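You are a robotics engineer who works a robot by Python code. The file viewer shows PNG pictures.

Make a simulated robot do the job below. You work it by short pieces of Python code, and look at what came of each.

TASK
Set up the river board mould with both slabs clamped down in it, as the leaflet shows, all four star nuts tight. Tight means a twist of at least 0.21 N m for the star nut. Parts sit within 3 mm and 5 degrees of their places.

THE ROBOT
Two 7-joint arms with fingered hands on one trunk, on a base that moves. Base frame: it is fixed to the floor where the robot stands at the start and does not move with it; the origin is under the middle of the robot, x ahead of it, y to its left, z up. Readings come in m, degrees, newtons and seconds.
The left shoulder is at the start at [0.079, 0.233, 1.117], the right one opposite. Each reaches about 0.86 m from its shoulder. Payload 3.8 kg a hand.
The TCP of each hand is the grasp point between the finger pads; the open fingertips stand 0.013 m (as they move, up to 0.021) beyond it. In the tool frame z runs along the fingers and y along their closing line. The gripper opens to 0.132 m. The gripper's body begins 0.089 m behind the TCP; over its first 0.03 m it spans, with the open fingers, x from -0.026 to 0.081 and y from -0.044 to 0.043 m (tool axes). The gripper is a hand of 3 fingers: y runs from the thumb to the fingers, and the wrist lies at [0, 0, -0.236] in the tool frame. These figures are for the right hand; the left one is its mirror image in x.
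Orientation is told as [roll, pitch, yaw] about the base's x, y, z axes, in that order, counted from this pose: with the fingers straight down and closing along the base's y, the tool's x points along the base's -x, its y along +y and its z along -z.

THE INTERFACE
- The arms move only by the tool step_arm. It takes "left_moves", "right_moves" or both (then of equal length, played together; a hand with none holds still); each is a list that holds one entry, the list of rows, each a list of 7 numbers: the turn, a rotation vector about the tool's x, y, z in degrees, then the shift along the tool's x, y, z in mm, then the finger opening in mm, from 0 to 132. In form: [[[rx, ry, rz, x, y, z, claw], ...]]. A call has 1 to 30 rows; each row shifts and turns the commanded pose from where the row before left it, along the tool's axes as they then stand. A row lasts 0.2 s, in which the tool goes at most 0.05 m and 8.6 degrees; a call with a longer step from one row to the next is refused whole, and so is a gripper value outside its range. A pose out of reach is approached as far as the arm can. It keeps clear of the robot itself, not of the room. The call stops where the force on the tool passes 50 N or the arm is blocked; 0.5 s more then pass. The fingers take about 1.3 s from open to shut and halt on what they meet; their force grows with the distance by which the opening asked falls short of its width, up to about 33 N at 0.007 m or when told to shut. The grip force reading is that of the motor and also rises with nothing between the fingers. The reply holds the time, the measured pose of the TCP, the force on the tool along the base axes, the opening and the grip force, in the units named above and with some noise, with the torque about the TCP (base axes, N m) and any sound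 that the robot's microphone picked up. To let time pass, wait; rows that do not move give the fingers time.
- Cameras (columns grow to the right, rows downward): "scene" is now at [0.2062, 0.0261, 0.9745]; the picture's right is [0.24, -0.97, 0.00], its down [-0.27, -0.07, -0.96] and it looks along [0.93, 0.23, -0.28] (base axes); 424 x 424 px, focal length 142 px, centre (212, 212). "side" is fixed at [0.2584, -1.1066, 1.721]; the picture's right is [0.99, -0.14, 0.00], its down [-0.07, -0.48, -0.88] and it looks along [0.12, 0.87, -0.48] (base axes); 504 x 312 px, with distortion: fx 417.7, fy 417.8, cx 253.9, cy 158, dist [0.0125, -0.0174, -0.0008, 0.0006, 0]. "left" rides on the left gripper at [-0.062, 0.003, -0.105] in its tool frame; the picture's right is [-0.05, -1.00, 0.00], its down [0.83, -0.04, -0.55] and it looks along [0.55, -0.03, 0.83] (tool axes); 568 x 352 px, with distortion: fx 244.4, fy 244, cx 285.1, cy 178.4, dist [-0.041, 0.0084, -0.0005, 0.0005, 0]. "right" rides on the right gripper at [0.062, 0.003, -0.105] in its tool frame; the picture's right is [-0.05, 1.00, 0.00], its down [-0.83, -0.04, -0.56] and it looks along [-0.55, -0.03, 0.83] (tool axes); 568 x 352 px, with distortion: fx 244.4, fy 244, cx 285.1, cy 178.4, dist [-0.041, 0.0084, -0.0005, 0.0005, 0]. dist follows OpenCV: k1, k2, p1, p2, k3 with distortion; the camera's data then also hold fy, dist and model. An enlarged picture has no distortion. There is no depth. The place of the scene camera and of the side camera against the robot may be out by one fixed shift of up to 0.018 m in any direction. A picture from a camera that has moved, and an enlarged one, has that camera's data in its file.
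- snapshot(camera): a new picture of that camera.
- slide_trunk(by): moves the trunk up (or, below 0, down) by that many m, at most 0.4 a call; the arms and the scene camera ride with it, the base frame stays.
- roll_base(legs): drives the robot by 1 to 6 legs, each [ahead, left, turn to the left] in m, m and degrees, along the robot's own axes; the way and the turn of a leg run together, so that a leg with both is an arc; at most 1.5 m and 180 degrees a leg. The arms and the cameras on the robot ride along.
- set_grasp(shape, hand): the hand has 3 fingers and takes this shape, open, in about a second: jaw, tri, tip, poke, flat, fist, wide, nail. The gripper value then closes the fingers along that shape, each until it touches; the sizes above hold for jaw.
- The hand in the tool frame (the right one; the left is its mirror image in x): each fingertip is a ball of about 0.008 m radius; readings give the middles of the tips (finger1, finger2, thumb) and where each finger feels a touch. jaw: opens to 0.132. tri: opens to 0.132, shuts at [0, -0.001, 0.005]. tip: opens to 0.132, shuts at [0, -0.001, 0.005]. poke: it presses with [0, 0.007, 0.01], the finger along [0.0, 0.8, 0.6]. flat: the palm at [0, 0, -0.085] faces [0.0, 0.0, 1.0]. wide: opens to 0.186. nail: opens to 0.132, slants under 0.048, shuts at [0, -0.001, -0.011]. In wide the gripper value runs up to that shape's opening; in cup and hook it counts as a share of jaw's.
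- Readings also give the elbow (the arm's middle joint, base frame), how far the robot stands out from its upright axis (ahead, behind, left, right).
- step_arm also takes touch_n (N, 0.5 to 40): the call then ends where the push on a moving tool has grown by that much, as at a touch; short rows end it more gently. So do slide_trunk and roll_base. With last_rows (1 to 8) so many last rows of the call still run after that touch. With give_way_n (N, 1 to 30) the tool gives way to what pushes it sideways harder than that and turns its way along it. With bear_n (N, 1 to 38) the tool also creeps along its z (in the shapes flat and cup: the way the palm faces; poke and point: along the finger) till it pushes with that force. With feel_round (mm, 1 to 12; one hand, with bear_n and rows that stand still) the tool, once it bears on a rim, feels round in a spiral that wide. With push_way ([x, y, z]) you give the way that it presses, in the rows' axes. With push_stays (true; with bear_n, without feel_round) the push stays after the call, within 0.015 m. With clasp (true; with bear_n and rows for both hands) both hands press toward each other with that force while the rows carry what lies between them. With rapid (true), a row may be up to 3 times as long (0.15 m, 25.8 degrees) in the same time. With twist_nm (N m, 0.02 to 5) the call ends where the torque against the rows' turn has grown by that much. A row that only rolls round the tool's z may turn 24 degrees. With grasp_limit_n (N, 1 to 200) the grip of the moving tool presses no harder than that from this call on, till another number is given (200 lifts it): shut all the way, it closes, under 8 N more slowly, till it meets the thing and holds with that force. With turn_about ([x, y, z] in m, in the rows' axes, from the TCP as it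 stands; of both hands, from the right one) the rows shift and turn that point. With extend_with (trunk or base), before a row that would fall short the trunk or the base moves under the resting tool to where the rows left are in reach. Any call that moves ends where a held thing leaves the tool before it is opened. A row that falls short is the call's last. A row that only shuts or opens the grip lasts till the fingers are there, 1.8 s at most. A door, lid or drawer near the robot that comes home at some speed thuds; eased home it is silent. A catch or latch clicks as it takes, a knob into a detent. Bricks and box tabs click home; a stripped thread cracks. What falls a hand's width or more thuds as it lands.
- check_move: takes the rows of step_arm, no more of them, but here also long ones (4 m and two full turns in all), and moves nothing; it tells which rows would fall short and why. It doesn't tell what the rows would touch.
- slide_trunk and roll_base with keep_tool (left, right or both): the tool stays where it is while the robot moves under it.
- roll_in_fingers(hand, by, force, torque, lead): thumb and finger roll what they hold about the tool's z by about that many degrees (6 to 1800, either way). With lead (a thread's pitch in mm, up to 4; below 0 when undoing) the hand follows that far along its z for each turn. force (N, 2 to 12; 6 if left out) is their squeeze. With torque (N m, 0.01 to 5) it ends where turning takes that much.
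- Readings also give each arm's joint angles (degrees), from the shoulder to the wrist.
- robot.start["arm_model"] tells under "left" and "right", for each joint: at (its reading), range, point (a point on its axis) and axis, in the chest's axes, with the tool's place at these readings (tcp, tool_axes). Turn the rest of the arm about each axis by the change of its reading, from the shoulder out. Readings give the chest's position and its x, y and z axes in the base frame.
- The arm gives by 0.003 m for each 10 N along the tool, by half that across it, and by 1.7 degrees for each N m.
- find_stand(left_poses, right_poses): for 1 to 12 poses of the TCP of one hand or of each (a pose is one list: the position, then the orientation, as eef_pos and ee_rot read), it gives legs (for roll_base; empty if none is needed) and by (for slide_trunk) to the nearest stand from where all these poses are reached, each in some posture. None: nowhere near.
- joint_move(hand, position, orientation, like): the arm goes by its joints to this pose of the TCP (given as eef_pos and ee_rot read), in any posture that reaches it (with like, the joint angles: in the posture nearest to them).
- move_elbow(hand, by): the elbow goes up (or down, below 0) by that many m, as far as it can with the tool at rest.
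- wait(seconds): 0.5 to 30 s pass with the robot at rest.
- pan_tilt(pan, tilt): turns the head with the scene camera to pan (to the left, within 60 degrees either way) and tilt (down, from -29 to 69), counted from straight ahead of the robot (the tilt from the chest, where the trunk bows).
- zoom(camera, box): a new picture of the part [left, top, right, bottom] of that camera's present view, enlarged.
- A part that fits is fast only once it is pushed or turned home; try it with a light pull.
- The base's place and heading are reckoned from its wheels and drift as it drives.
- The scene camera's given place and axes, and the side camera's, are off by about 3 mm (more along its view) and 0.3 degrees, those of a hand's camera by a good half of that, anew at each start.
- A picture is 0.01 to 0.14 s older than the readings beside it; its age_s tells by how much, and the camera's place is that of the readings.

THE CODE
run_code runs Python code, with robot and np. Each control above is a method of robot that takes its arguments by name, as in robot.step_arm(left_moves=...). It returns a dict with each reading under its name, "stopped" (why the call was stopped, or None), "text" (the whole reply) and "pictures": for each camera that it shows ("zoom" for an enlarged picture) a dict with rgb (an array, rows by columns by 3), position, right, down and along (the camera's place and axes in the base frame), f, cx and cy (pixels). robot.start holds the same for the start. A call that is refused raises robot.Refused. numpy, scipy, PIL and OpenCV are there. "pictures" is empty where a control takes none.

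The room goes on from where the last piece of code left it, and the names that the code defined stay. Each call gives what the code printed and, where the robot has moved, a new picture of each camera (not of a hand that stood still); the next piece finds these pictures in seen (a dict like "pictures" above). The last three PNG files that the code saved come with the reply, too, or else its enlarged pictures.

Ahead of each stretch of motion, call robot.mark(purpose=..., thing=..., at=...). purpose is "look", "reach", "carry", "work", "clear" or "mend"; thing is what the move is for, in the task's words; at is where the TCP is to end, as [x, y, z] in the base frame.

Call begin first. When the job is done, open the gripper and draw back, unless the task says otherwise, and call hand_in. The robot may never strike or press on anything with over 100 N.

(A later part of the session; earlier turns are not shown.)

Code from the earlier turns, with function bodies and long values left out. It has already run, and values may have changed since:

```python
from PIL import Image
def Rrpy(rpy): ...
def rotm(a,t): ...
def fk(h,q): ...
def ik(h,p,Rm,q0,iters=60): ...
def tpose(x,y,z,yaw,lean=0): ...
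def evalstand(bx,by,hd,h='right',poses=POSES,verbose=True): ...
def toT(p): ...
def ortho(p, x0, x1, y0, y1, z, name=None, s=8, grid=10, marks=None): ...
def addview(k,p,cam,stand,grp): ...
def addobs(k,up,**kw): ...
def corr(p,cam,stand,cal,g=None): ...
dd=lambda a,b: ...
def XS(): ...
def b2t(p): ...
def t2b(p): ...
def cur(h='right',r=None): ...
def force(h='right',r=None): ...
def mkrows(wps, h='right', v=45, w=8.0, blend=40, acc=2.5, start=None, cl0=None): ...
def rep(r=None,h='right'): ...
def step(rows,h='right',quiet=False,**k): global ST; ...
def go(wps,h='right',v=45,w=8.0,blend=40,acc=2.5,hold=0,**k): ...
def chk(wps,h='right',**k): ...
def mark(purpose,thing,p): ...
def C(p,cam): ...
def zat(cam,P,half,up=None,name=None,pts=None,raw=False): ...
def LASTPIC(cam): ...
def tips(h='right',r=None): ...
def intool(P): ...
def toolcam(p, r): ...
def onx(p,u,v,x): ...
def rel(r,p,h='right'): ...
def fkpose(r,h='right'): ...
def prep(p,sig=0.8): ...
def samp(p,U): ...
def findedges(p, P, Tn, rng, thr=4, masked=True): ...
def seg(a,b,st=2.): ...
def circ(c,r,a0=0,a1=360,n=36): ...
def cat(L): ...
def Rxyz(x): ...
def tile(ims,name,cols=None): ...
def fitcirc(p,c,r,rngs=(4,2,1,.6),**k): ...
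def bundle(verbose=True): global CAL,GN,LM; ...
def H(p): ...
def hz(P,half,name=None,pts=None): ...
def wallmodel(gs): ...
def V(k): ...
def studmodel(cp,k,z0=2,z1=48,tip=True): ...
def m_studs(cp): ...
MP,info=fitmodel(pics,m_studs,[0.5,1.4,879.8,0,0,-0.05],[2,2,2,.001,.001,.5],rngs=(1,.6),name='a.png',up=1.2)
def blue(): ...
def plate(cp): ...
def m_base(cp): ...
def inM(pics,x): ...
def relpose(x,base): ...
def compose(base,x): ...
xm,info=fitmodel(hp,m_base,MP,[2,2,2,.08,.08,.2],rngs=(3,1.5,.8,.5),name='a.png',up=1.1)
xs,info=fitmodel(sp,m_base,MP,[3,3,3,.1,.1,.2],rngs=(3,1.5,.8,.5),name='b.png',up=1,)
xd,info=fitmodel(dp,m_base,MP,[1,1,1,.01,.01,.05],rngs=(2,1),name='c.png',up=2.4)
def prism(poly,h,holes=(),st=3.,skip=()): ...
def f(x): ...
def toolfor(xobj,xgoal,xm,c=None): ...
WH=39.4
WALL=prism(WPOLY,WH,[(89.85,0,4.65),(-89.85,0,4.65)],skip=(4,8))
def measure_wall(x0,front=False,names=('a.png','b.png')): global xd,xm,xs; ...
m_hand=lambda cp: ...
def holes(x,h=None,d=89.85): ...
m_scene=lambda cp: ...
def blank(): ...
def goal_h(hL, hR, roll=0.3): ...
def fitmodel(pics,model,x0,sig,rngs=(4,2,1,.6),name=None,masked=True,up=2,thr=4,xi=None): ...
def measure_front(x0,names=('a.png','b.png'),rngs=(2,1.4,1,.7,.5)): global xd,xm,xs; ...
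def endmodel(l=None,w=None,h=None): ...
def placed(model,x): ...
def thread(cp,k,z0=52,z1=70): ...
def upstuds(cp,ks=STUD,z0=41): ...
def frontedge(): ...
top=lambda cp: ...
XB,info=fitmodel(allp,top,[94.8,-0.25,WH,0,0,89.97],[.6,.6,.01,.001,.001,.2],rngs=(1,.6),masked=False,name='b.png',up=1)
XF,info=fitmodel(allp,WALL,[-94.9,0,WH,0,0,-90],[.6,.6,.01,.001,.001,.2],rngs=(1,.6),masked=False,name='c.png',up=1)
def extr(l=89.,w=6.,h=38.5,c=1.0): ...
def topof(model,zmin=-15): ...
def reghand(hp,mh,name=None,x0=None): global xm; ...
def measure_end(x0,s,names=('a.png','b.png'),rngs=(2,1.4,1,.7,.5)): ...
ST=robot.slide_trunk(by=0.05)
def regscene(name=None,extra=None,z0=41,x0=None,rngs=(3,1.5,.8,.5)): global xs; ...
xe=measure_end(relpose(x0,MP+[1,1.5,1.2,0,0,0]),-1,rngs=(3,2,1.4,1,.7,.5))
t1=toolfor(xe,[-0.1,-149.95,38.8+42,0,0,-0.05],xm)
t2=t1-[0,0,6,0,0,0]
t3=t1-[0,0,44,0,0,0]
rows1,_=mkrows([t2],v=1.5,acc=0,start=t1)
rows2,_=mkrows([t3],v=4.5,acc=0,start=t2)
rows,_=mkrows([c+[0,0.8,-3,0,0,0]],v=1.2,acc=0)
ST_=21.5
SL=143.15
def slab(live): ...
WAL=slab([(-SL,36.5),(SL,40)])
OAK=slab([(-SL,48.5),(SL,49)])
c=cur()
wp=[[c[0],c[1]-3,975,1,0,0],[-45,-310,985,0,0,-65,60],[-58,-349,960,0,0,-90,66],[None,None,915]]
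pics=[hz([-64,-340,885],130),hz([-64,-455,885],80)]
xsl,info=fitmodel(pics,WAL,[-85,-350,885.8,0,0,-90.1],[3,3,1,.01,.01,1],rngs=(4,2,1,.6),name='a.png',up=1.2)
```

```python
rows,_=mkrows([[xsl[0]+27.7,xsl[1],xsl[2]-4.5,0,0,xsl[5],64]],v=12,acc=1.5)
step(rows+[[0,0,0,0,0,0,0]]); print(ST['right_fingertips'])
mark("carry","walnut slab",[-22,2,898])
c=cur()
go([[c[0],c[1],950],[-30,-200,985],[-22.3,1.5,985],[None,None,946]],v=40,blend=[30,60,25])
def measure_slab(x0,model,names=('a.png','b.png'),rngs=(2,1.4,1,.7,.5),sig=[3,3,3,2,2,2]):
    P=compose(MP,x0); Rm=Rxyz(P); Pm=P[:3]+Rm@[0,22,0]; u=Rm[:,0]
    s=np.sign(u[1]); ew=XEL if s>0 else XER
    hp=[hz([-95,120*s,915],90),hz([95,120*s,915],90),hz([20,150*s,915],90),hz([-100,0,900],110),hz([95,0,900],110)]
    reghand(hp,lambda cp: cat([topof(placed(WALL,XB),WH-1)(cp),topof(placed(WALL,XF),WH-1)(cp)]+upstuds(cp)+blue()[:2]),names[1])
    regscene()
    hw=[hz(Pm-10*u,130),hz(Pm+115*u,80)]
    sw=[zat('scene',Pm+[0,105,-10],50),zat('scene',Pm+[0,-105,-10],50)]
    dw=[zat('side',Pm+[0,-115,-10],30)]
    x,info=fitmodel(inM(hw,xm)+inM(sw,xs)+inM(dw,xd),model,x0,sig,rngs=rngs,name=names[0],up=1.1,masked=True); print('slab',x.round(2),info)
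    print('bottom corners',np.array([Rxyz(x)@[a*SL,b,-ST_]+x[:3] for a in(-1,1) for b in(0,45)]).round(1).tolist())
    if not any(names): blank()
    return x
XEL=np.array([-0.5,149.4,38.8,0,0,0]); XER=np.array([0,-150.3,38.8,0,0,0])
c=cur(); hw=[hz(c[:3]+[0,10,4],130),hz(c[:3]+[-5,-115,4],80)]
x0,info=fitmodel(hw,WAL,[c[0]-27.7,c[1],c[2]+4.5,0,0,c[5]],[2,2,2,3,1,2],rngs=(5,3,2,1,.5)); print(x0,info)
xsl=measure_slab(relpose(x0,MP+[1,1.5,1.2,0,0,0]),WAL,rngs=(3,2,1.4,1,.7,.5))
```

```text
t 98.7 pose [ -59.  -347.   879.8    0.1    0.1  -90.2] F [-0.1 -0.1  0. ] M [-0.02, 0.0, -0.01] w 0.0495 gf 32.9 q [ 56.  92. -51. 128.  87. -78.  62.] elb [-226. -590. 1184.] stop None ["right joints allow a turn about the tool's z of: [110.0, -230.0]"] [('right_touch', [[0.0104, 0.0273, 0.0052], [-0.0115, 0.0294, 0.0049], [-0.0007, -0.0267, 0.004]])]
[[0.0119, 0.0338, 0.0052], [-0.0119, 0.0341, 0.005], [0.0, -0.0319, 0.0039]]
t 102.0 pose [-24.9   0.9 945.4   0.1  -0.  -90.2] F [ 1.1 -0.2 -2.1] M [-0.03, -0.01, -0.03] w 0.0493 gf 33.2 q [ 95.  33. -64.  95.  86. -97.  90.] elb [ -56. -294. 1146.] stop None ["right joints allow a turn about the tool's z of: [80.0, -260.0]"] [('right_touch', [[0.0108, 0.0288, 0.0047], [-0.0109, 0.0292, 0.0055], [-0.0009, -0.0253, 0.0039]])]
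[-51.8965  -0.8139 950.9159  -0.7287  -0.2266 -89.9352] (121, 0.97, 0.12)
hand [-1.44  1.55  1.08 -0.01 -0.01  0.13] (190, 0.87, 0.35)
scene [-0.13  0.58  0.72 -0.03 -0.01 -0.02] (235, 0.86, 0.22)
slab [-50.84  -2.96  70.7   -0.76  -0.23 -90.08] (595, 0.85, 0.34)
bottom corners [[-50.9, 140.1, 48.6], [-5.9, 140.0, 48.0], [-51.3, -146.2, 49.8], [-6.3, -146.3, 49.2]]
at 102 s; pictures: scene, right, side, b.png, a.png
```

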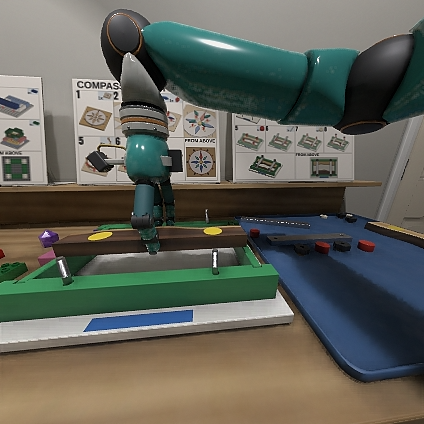

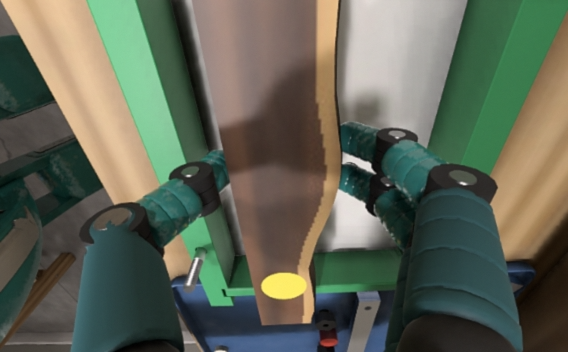

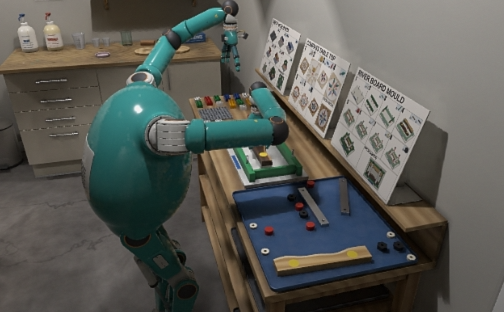

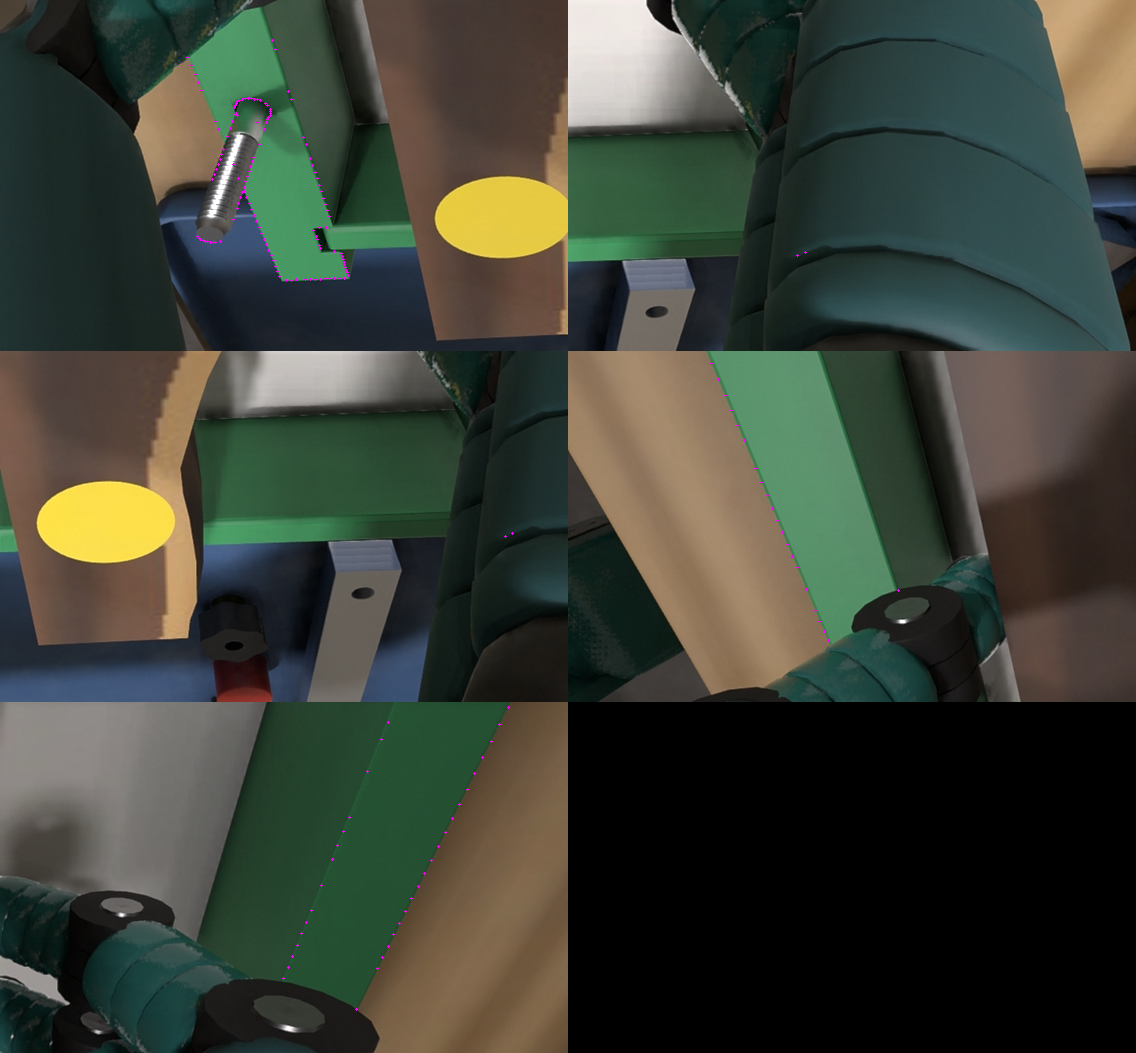

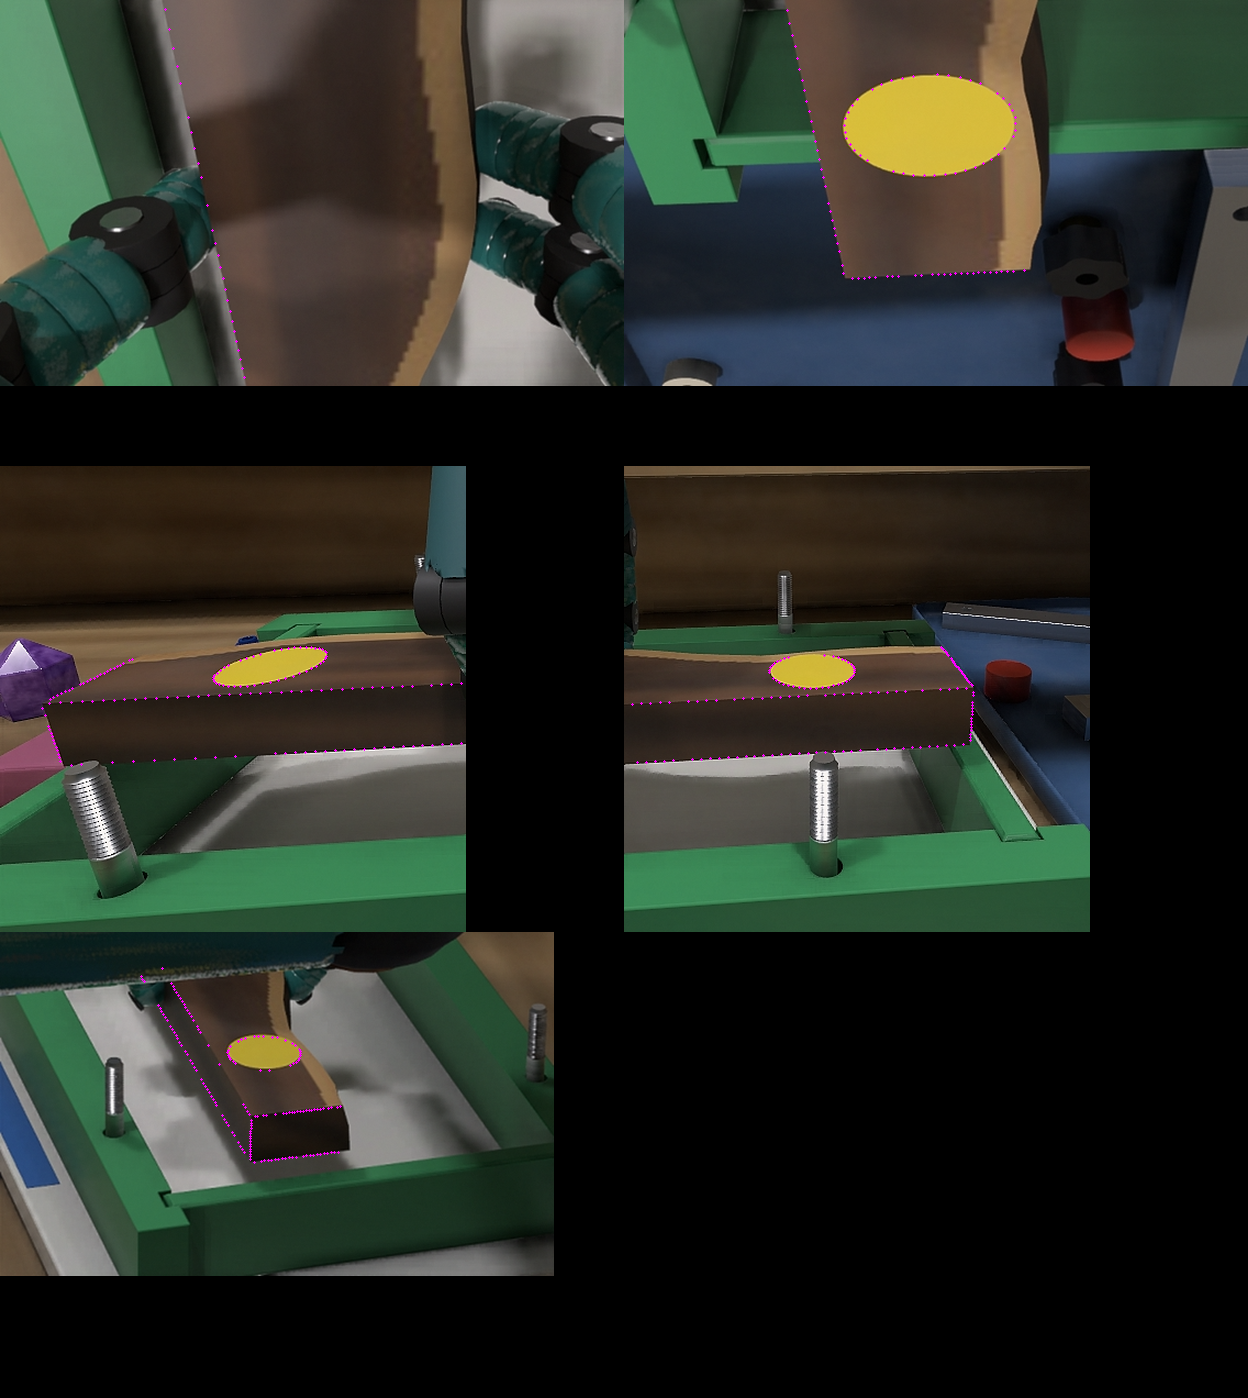

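```python
g=np.array([-50.5,-0.4,41+ST_,0,0,-90]); t1=toolfor(xsl,g,xm)
go([t1],v=3.5,acc=0)
xsl=measure_slab(g,WAL,names=(None,None))
```

```text
t 102.9 pose [-23.3   4.  938.1   0.6   0.  -90.2] F [ 1.  -0.7 -2.2] M [-0.02, -0.03, -0.01] w 0.0493 gf 32.9 q [ 95.  33. -66.  95.  85. -96.  91.] elb [ -53. -293. 1144.] stop None ["right joints allow a turn about the tool's z of: [80.0, -260.0]"] [('right_touch', [[0.0103, 0.0297, 0.0052], [-0.0114, 0.0293, 0.0057], [0.0006, -0.0258, 0.0041]])]
hand [-0.16  1.99  1.85 -0.01 -0.01  0.07] (184, 0.91, 0.31)
scene [-0.21  0.66  0.69 -0.02  0.02  0.  ] (224, 0.94, 0.26)
slab [-50.61  -0.33  62.4   -0.37  -0.28 -90.11] (573, 0.86, 0.38)
bottom corners [[-50.5, 142.7, 40.2], [-5.5, 142.6, 39.9], [-51.0, -143.6, 41.6], [-6.0, -143.7, 41.3]]
at 103 s; pictures: scene, right, side, z.png
```

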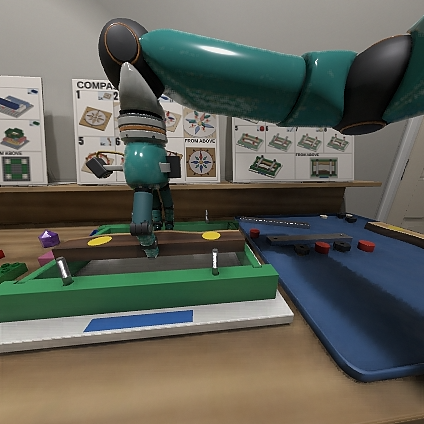

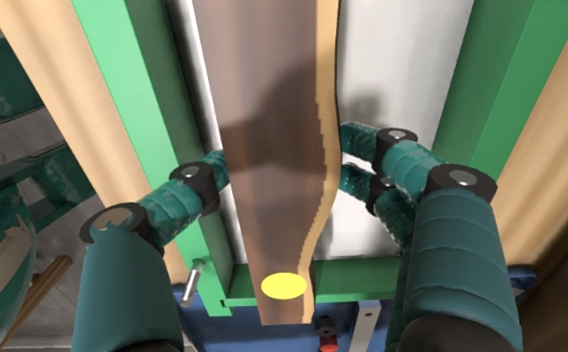

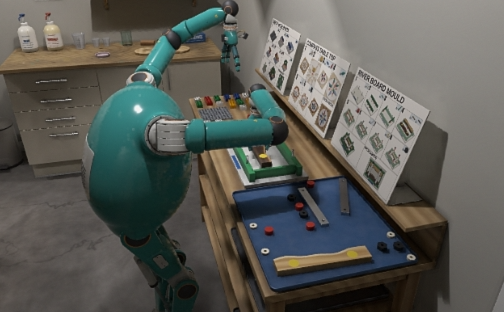

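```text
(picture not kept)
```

```python
c=cur(); t2=c-[0,0,6,0,0,0]; t3=c-[0,0,43,0,0,0]
rows1,_=mkrows([t2],v=2,acc=0); rows2,_=mkrows([t3],v=4.5,acc=0,start=t2)
r=step(rows1+rows2,touch_n=4); print(ST['right_fingertips'])
zat('scene',[-50,0,900],110,name='a.png')
```

```text
t 106.1 pose [-23.    3.1 896.4   0.7  -0.  -90.2] F [ 0.7  0.  -0.2] M [0.0, -0.06, 0.02] w 0.0493 gf 32.8 q [ 91.  32. -68.  94.  81. -93.  90.] elb [ -56. -295. 1125.] stop stopped in row 12 (right hand): the force on the tool changed by as much as was asked; the commanded pose now lies on the row's line, as far along as the tool got ["right joints allow a turn about the tool's z of: [90.0, -260.0]", "stopped in row 12 (right hand): the force on the tool changed by as much as was asked; the commanded pose now lies on the row's line, as far along as the tool got"] [('right_touch', [[0.0104, 0.0291, 0.0046], [-0.0107, 0.0288, 0.005], [0.0003, -0.026, 0.0044]])]
[[0.0122, 0.0333, 0.0052], [-0.0119, 0.0341, 0.005], [0.0004, -0.0315, 0.0028]]
at 106 s; pictures: scene, right, side, a.png
```

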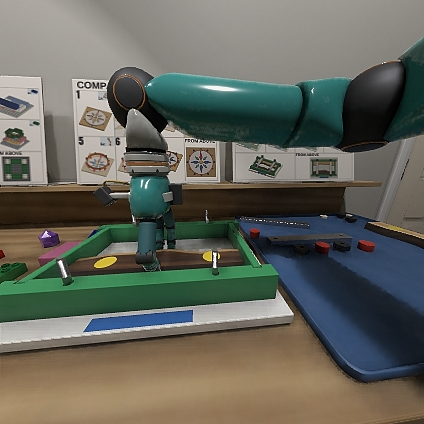

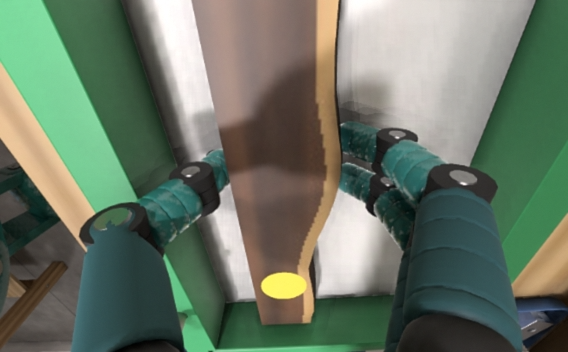

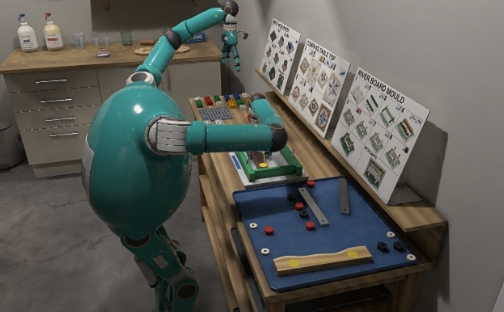

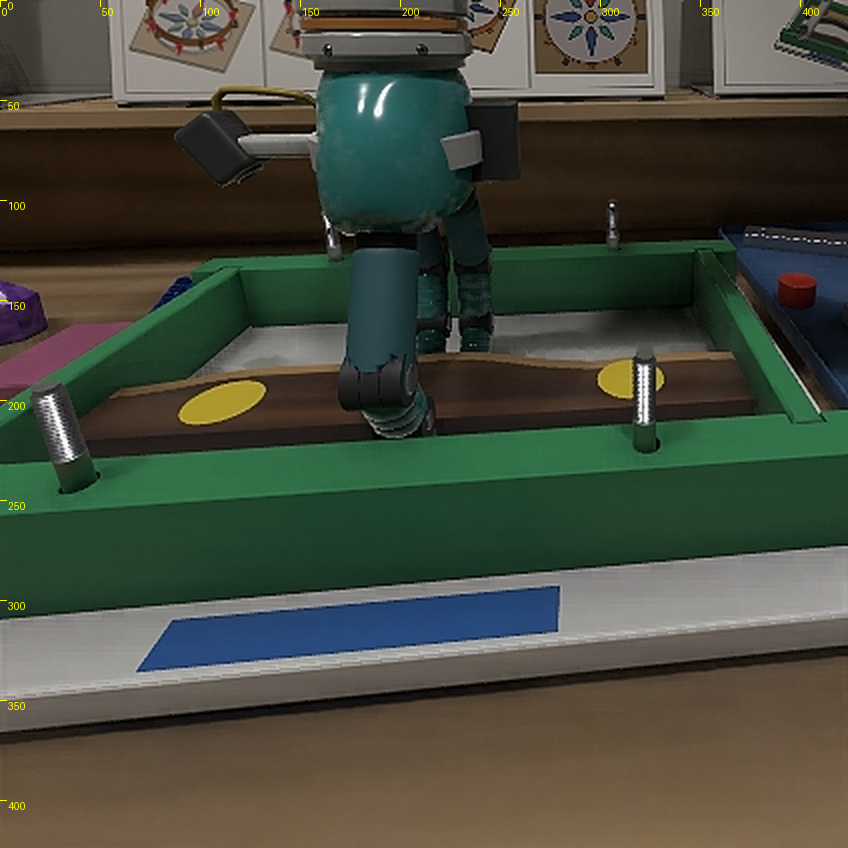

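```python
def tcp_for(tip,rpy,off): return list(np.array(tip,float)-Rrpy(rpy)@np.array(off,float))+list(rpy)
c=cur(); rp=[-20,0,-90]; off=[0,59.2,5]
a=tcp_for([c[0]+29+8+6,c[1],893.5],rp,off); print(a,'thumb',a[:3]+Rrpy(rp)@[0,-61,4.3])
mark("work","walnut slab",np.array(a[:3])-[40,0,0])
step([[0,0,0,0,0,0,62]],quiet=True)
up=[c[0],c[1],c[2]+42,0,0,-90,62]; mid=[a[0]+2,a[1],a[2]+22,-17,0,-90,104]
go([up,mid,a+[104]],v=18,w=6,blend=[8,10],acc=1.5,touch_n=None) if False else go([up,mid,a+[104]],v=18,w=6,blend=[8,10],acc=1.5)
print(tips())
c=cur(); d=tips()[:2,0].mean()-8-(-23+29)+33.8+3
go([[c[0]-d,None,c[2]+893.5-tips()[:2,2].mean()]],v=4.5,acc=1,touch_n=4.5)
print(d,tips())
xsl=measure_slab(np.array([-84.2,-0.4,ST_,0,0,-90]),WAL,sig=[3,2,.3,.1,.1,1])
```

```text
[np.float64(-33.96959011935211), np.float64(3.0605679692089955), np.float64(918.4460555888091), -20, 0, -90] thumb [-92.7615   3.0606 935.2686]
t 109.5 pose [-35.    3.6 916.2 -19.9   0.3 -89.8] F [0.4 0.8 0.5] M [0.0, 0.03, 0.02] w 0.1006 gf 0.1 q [  90.   28.  -62.   77.   98. -100.   78.] elb [ -60. -274. 1113.] stop None ["right joints allow a turn about the tool's z of: [90.0, -250.0]"] []
[[ 19.0992  16.3804 891.5679]
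 [ 18.9648  -7.4168 890.8791]
 [-93.9802   2.928  933.6179]]
t 112.2 pose [-75.2   4.1 921.4 -19.8   0.3 -89.8] F [ 0.5 -0.1  0. ] M [0.08, -0.02, -0.02] w 0.1009 gf 0.0 q [ 89.  30. -62.  88.  98. -99.  86.] elb [ -56. -291. 1108.] stop None ["right joints allow a turn about the tool's z of: [90.0, -250.0]"] []
41.83199081063004 [[ -20.91     15.9649  896.6959]
 [ -21.0483   -7.4384  897.1793]
 [-134.2197    3.412   938.7149]]
hand [-1.14  2.15  1.93 -0.01 -0.    0.05] (191, 0.97, 0.2)
scene [-0.11  0.6   0.6  -0.01  0.   -0.01] (223, 0.87, 0.24)
slab [-82.84   0.1   21.38   0.01  -0.01 -90.64] (234, 0.85, 0.33)
bottom corners [[-81.2, 143.2, -0.1], [-36.2, 142.7, -0.1], [-84.4, -143.0, -0.1], [-39.4, -143.5, -0.1]]
at 112 s; pictures: scene, right, side, b.png, a.png
```

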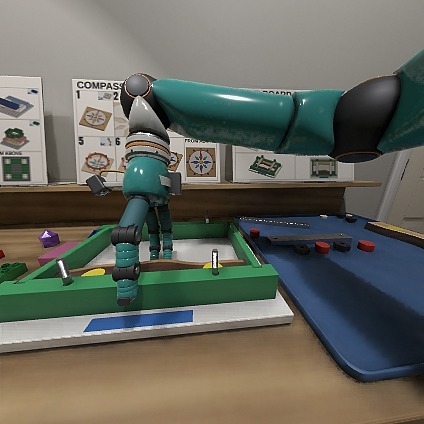

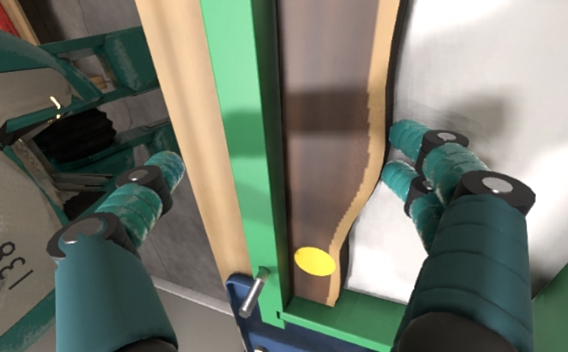

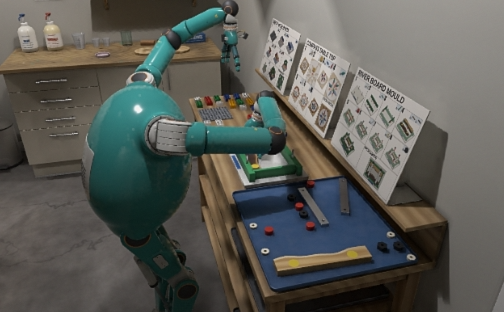

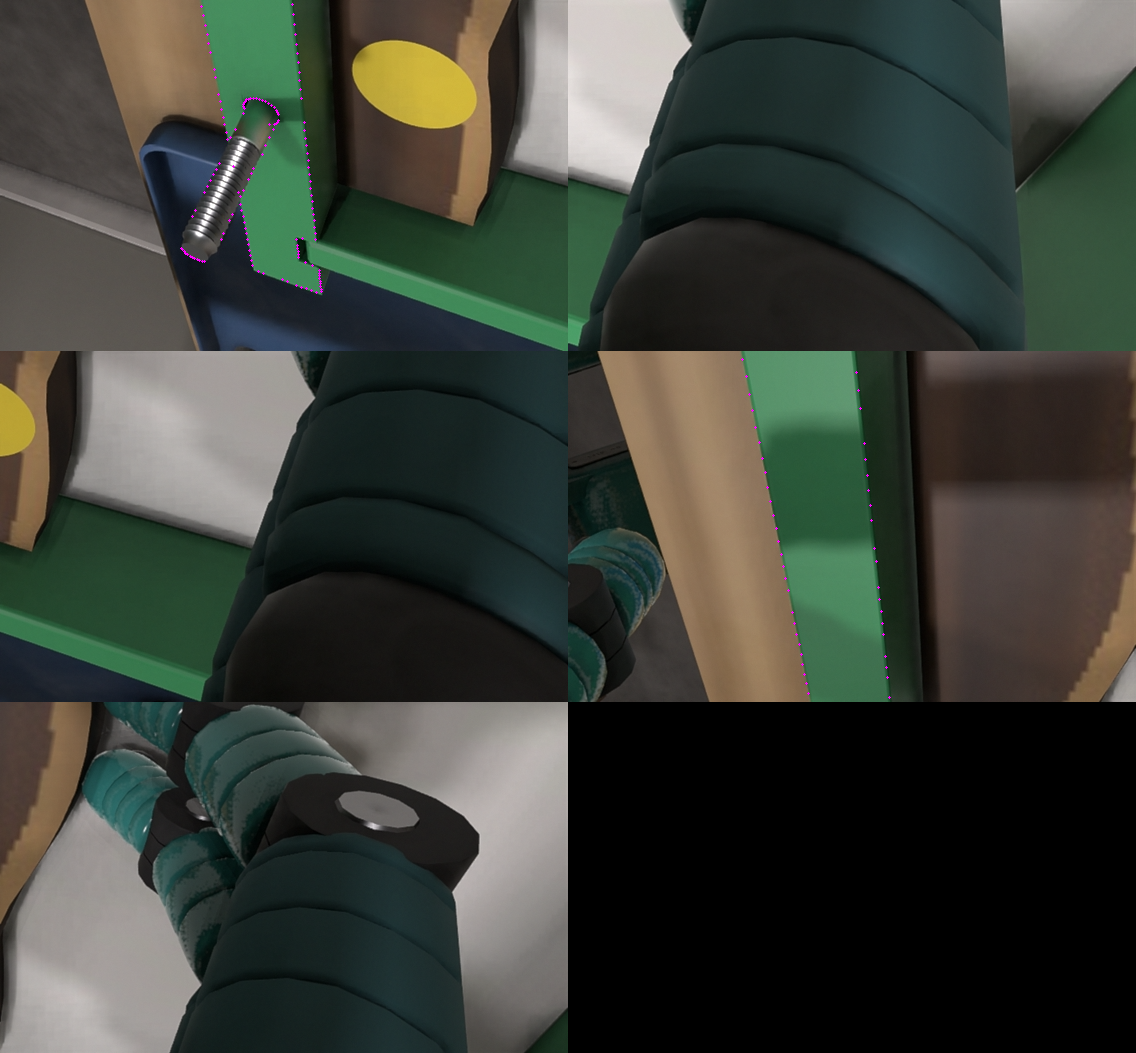

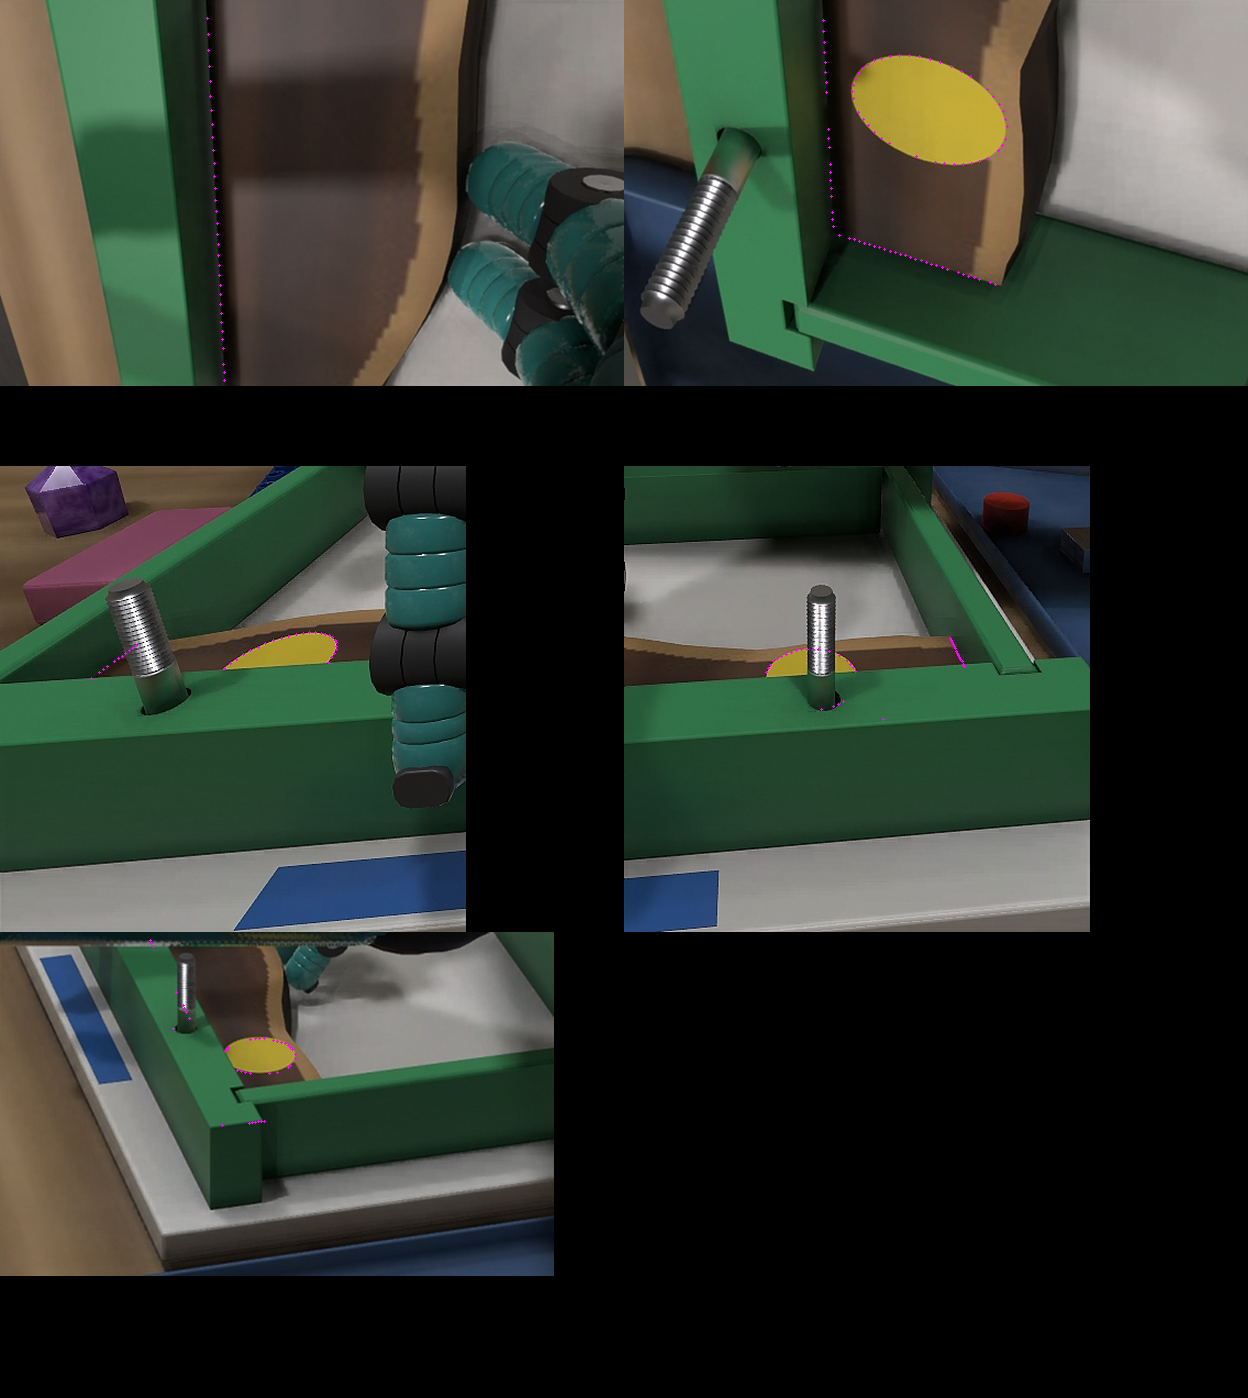

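```python
c=cur(); go([[c[0]-5.5,None,c[2]-1]],v=1.2,acc=0,touch_n=3.5)
xsl=measure_slab(np.array([-84.2,0,ST_,0,0,-90.1]),WAL,sig=[3,2,.3,.1,.1,1],names=('a.png',None))
```

```text
t 114.0 pose [-79.2   3.7 920.7 -19.6   0.3 -90. ] F [ 3.4 -0.3  0.4] M [-0.01, -0.11, -0.01] w 0.1054 gf 0.0 q [ 88.  30. -62.  89.  98. -99.  87.] elb [ -58. -290. 1108.] stop stopped in row 5 (right hand): the force on the tool changed by as much as was asked; the commanded pose now lies on the row's line, as far along as the tool got ["right joints allow a turn about the tool's z of: [120.0, -260.0]", "stopped in row 5 (right hand): the force on the tool changed by as much as was asked; the commanded pose now lies on the row's line, as far along as the tool got"] [('right_touch', [[0.011, 0.0566, 0.0084], [-0.0113, 0.0567, 0.0095], None])]
hand [-1.66  1.87  1.2  -0.01 -0.    0.05] (193, 0.93, 0.22)
scene [-0.14  0.58  0.56 -0.02  0.02 -0.01] (225, 0.87, 0.28)
slab [-84.45  -0.36  21.34   0.02   0.04 -90.07] (234, 0.82, 0.31)
bottom corners [[-84.3, 142.8, -0.1], [-39.3, 142.8, -0.1], [-84.6, -143.5, -0.2], [-39.6, -143.5, -0.2]]
at 114 s; pictures: scene, right, side, a.png
```

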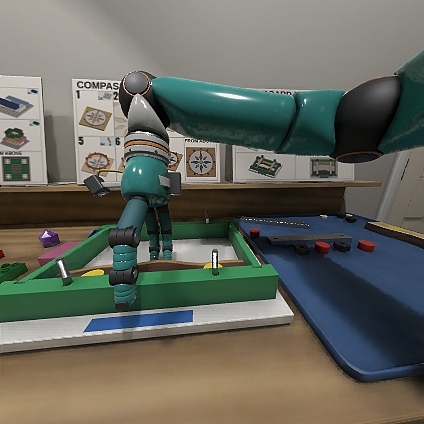

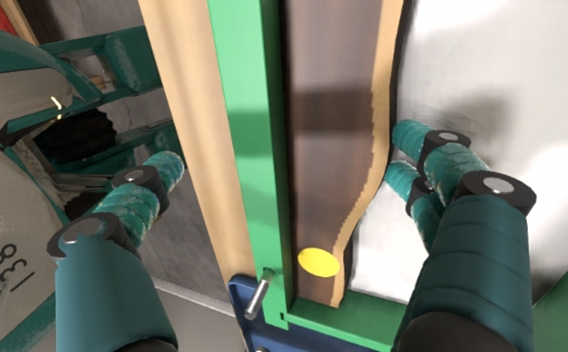

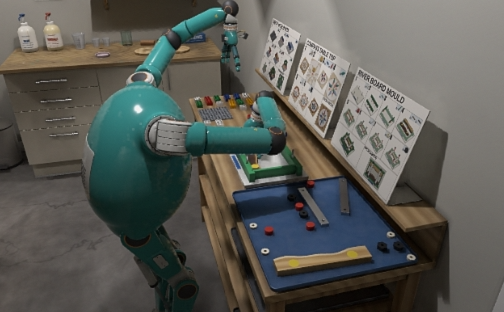

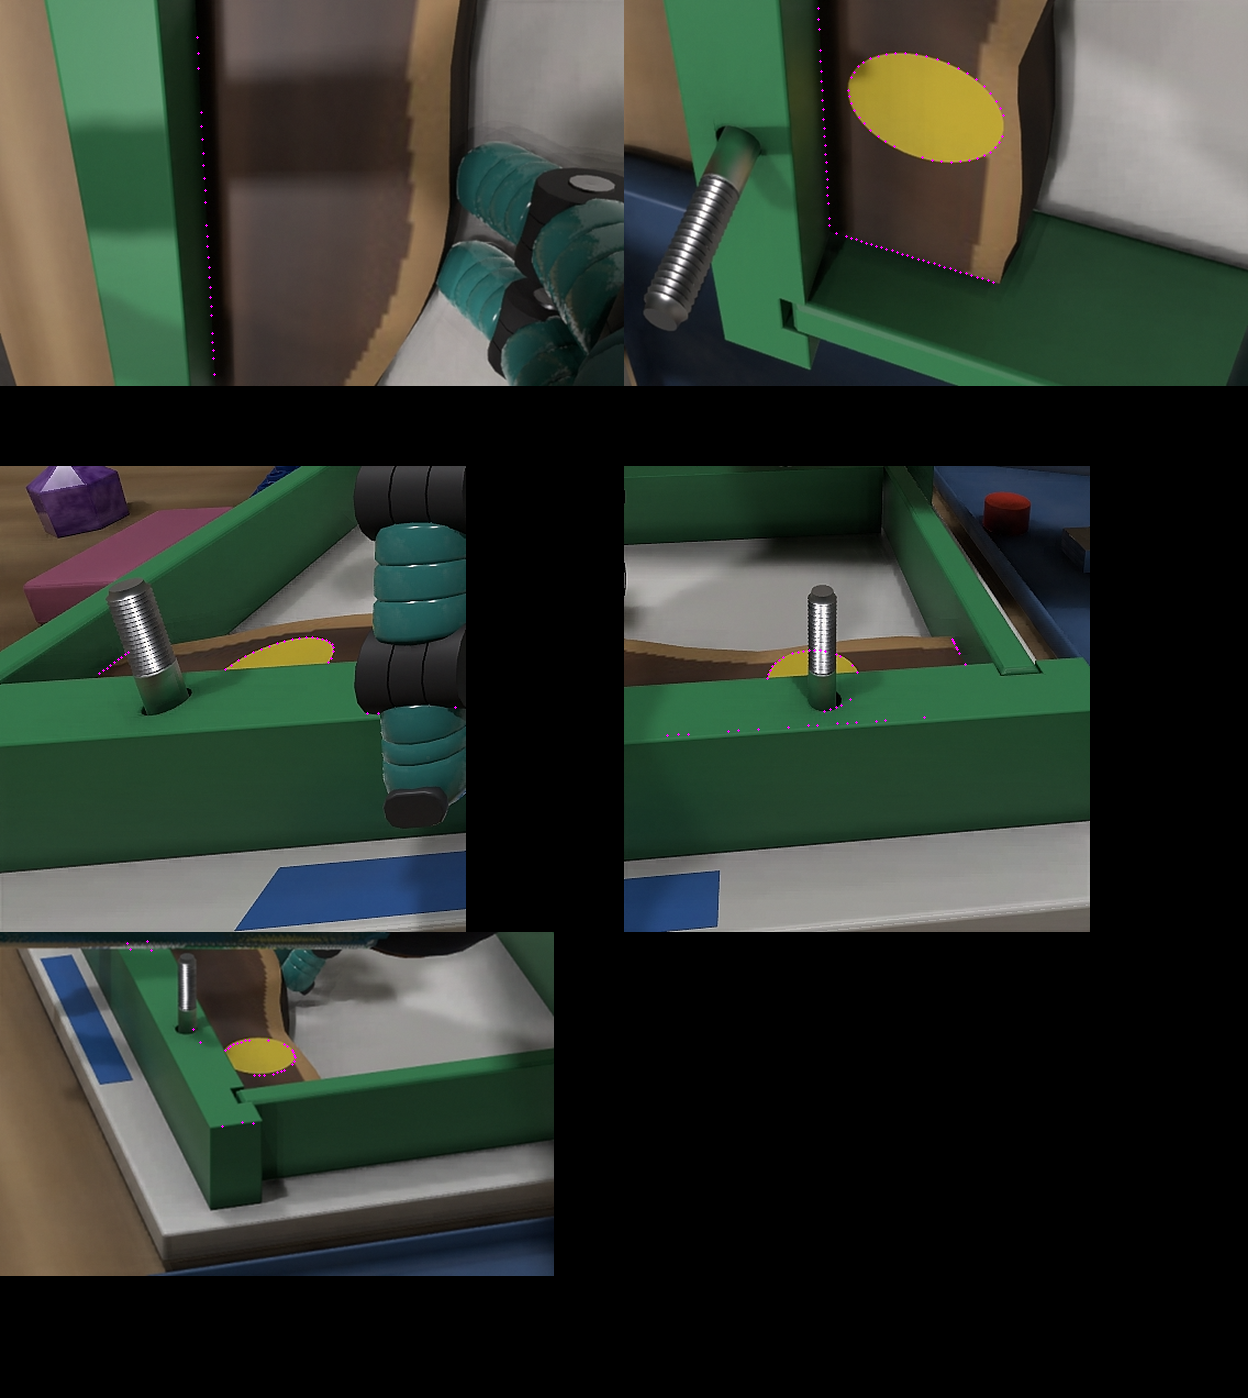

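```python
XWAL=xsl.copy(); c=cur()
mark("reach","oak slab",[-14.7,-634.3,881])
wp=[[c[0]+8,c[1],c[2]+8],[-45,-15,1000,-10,0,-85,90],[-25,-330,1000,0,0,-42,70],[-14.7,-634.3,975,0,0,-3.2,56],[None,None,915]]
go(wp,blend=[5,35,80,35])
pics=[hz([-20,-635,885],130),hz([105,-640,885],80)]
xsl,info=fitmodel(pics,OAK,[-8,-657.2,885.3,0,0,-3.2],[3,3,1,.01,.01,1],rngs=(4,2,1,.6),name='a.png',up=1.2); print(xsl,info)
```

```text
t 118.5 pose [ -12.  -634.3  914.1    0.1    0.5   -3. ] F [-0.7  0.1  0.2] M [-0.03, -0.01, 0.02] w 0.0563 gf 0.1 q [ 55. 110. -65.  86. 113. -69. -88.] elb [-290. -601. 1253.] stop None ["right joints allow a turn about the tool's z of: [260.0, -80.0]"] []
[  -6.4822 -657.8928  883.7708   -0.0001    0.0007   -2.9554] (143, 1.0, 0.09)
at 119 s; pictures: scene, right, side, a.png
```

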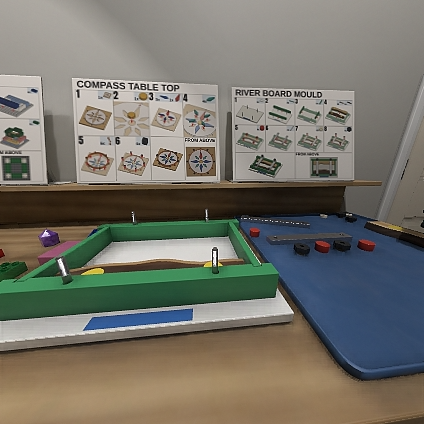

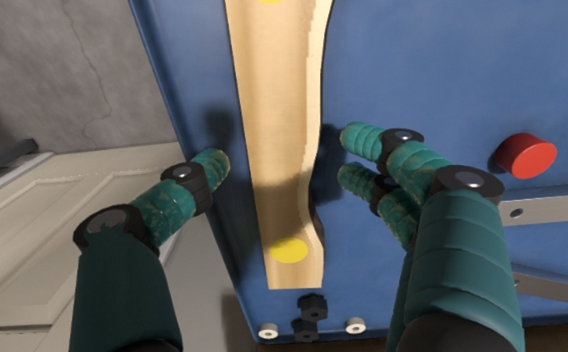

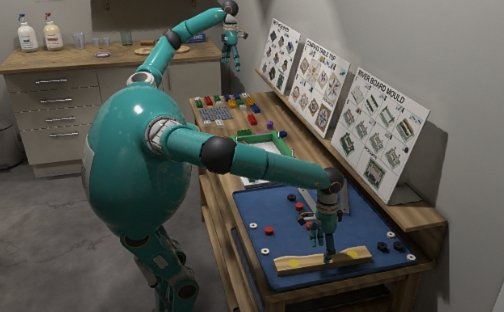

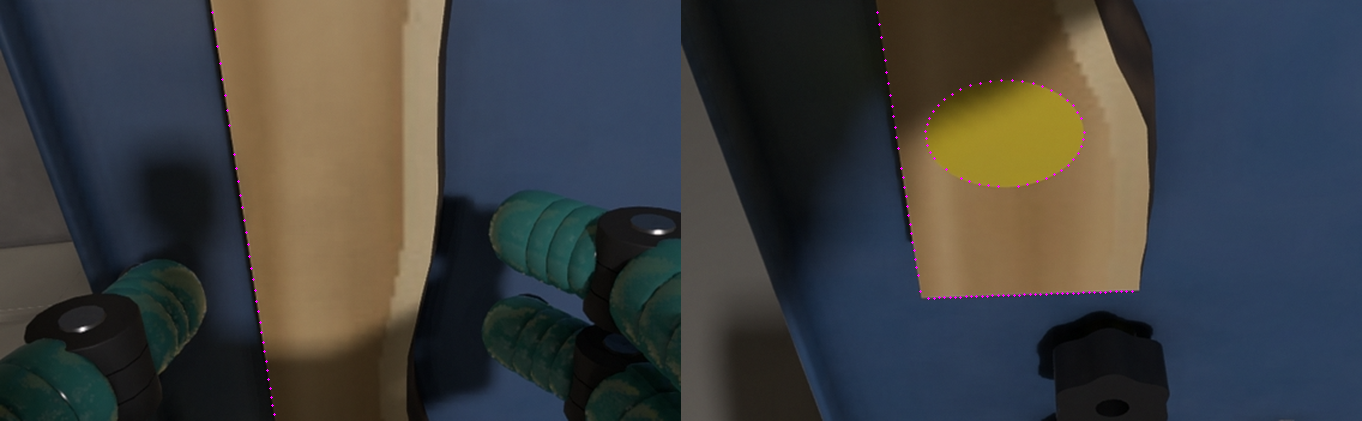

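```python
gp=Rxyz(xsl)@[-9,22.3,-4.5]+xsl[:3]
rows,_=mkrows([[*gp,0,0,xsl[5],53]],v=12,acc=1.5)
step(rows+[[0,0,0,0,0,0,0]]); print(ST['right_fingertips'])
mark("carry","oak slab",[28,-6.5,897])
c=cur()
go([[c[0],c[1],945],[-10,-420,990,0,0,35],[20,-130,990,0,0,84],[28,-6.5,990,0,0,90],[None,None,946]],v=40,w=7,blend=[30,80,50,25])
c=cur(); hw=[hz(c[:3]+[0,-10,4],130),hz(c[:3]+[0,125,4],80)]
x0,info=fitmodel(hw,OAK,[c[0]+22.3,c[1]+9,c[2]+4.5,0,0,c[5]],[2,2,2,3,1,3],rngs=(7,5,3,2,1,.5)); print(x0,info)
xsl=measure_slab(relpose(x0,MP+[1.5,1.5,1.2,0,0,0]),OAK,rngs=(3,2,1.4,1,.7,.5))
```

```text
t 121.3 pose [ -14.9 -635.3  880.1    0.1   -0.1   -3.1] F [ 0.  -0.5 -1. ] M [0.06, 0.02, 0.01] w 0.0417 gf 32.7 q [ 52. 109. -67.  86. 112. -63. -88.] elb [-286. -603. 1241.] stop None ["right joints allow a turn about the tool's z of: [260.0, -80.0]"] [('right_touch', [[0.0109, 0.0253, 0.0046], [-0.0112, 0.0226, 0.0051], [0.0002, -0.0223, 0.0035]])]
[[0.0127, 0.0296, 0.0045], [-0.0122, 0.028, 0.0049], [0.0007, -0.0258, 0.0027]]
t 126.0 pose [ 24.3  -4.9 940.5   0.    0.5  90.2] F [-0.8 -0.4 -2.4] M [-0.01, -0.01, -0.01] w 0.0413 gf 32.8 q [ 96.  33. -66.  85.  86. -96. -99.] elb [ -50. -292. 1152.] stop None ["right joints allow a turn about the tool's z of: [270.0, -70.0]"] [('right_touch', [[0.0112, 0.0249, 0.0047], [-0.0112, 0.0224, 0.0053], [0.0003, -0.0218, 0.0029]])]
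[ 46.6584   5.2071 945.7935  -1.5998   0.3029  90.7188] (139, 1.0, 0.1)
hand [ 1.34  1.25  0.41  0.02 -0.02  0.28] (250, 0.91, 0.32)
scene [-0.17  0.69  0.69 -0.02  0.01 -0.02] (256, 0.9, 0.27)
slab [45.22  1.77 66.38 -1.48  0.48 90.76] (467, 0.97, 0.22)
bottom corners [[47.7, -141.5, 46.1], [2.7, -142.1, 44.9], [43.9, 144.7, 43.7], [-1.1, 144.1, 42.5]]
at 126 s; pictures: scene, right, side, b.png, a.png
```

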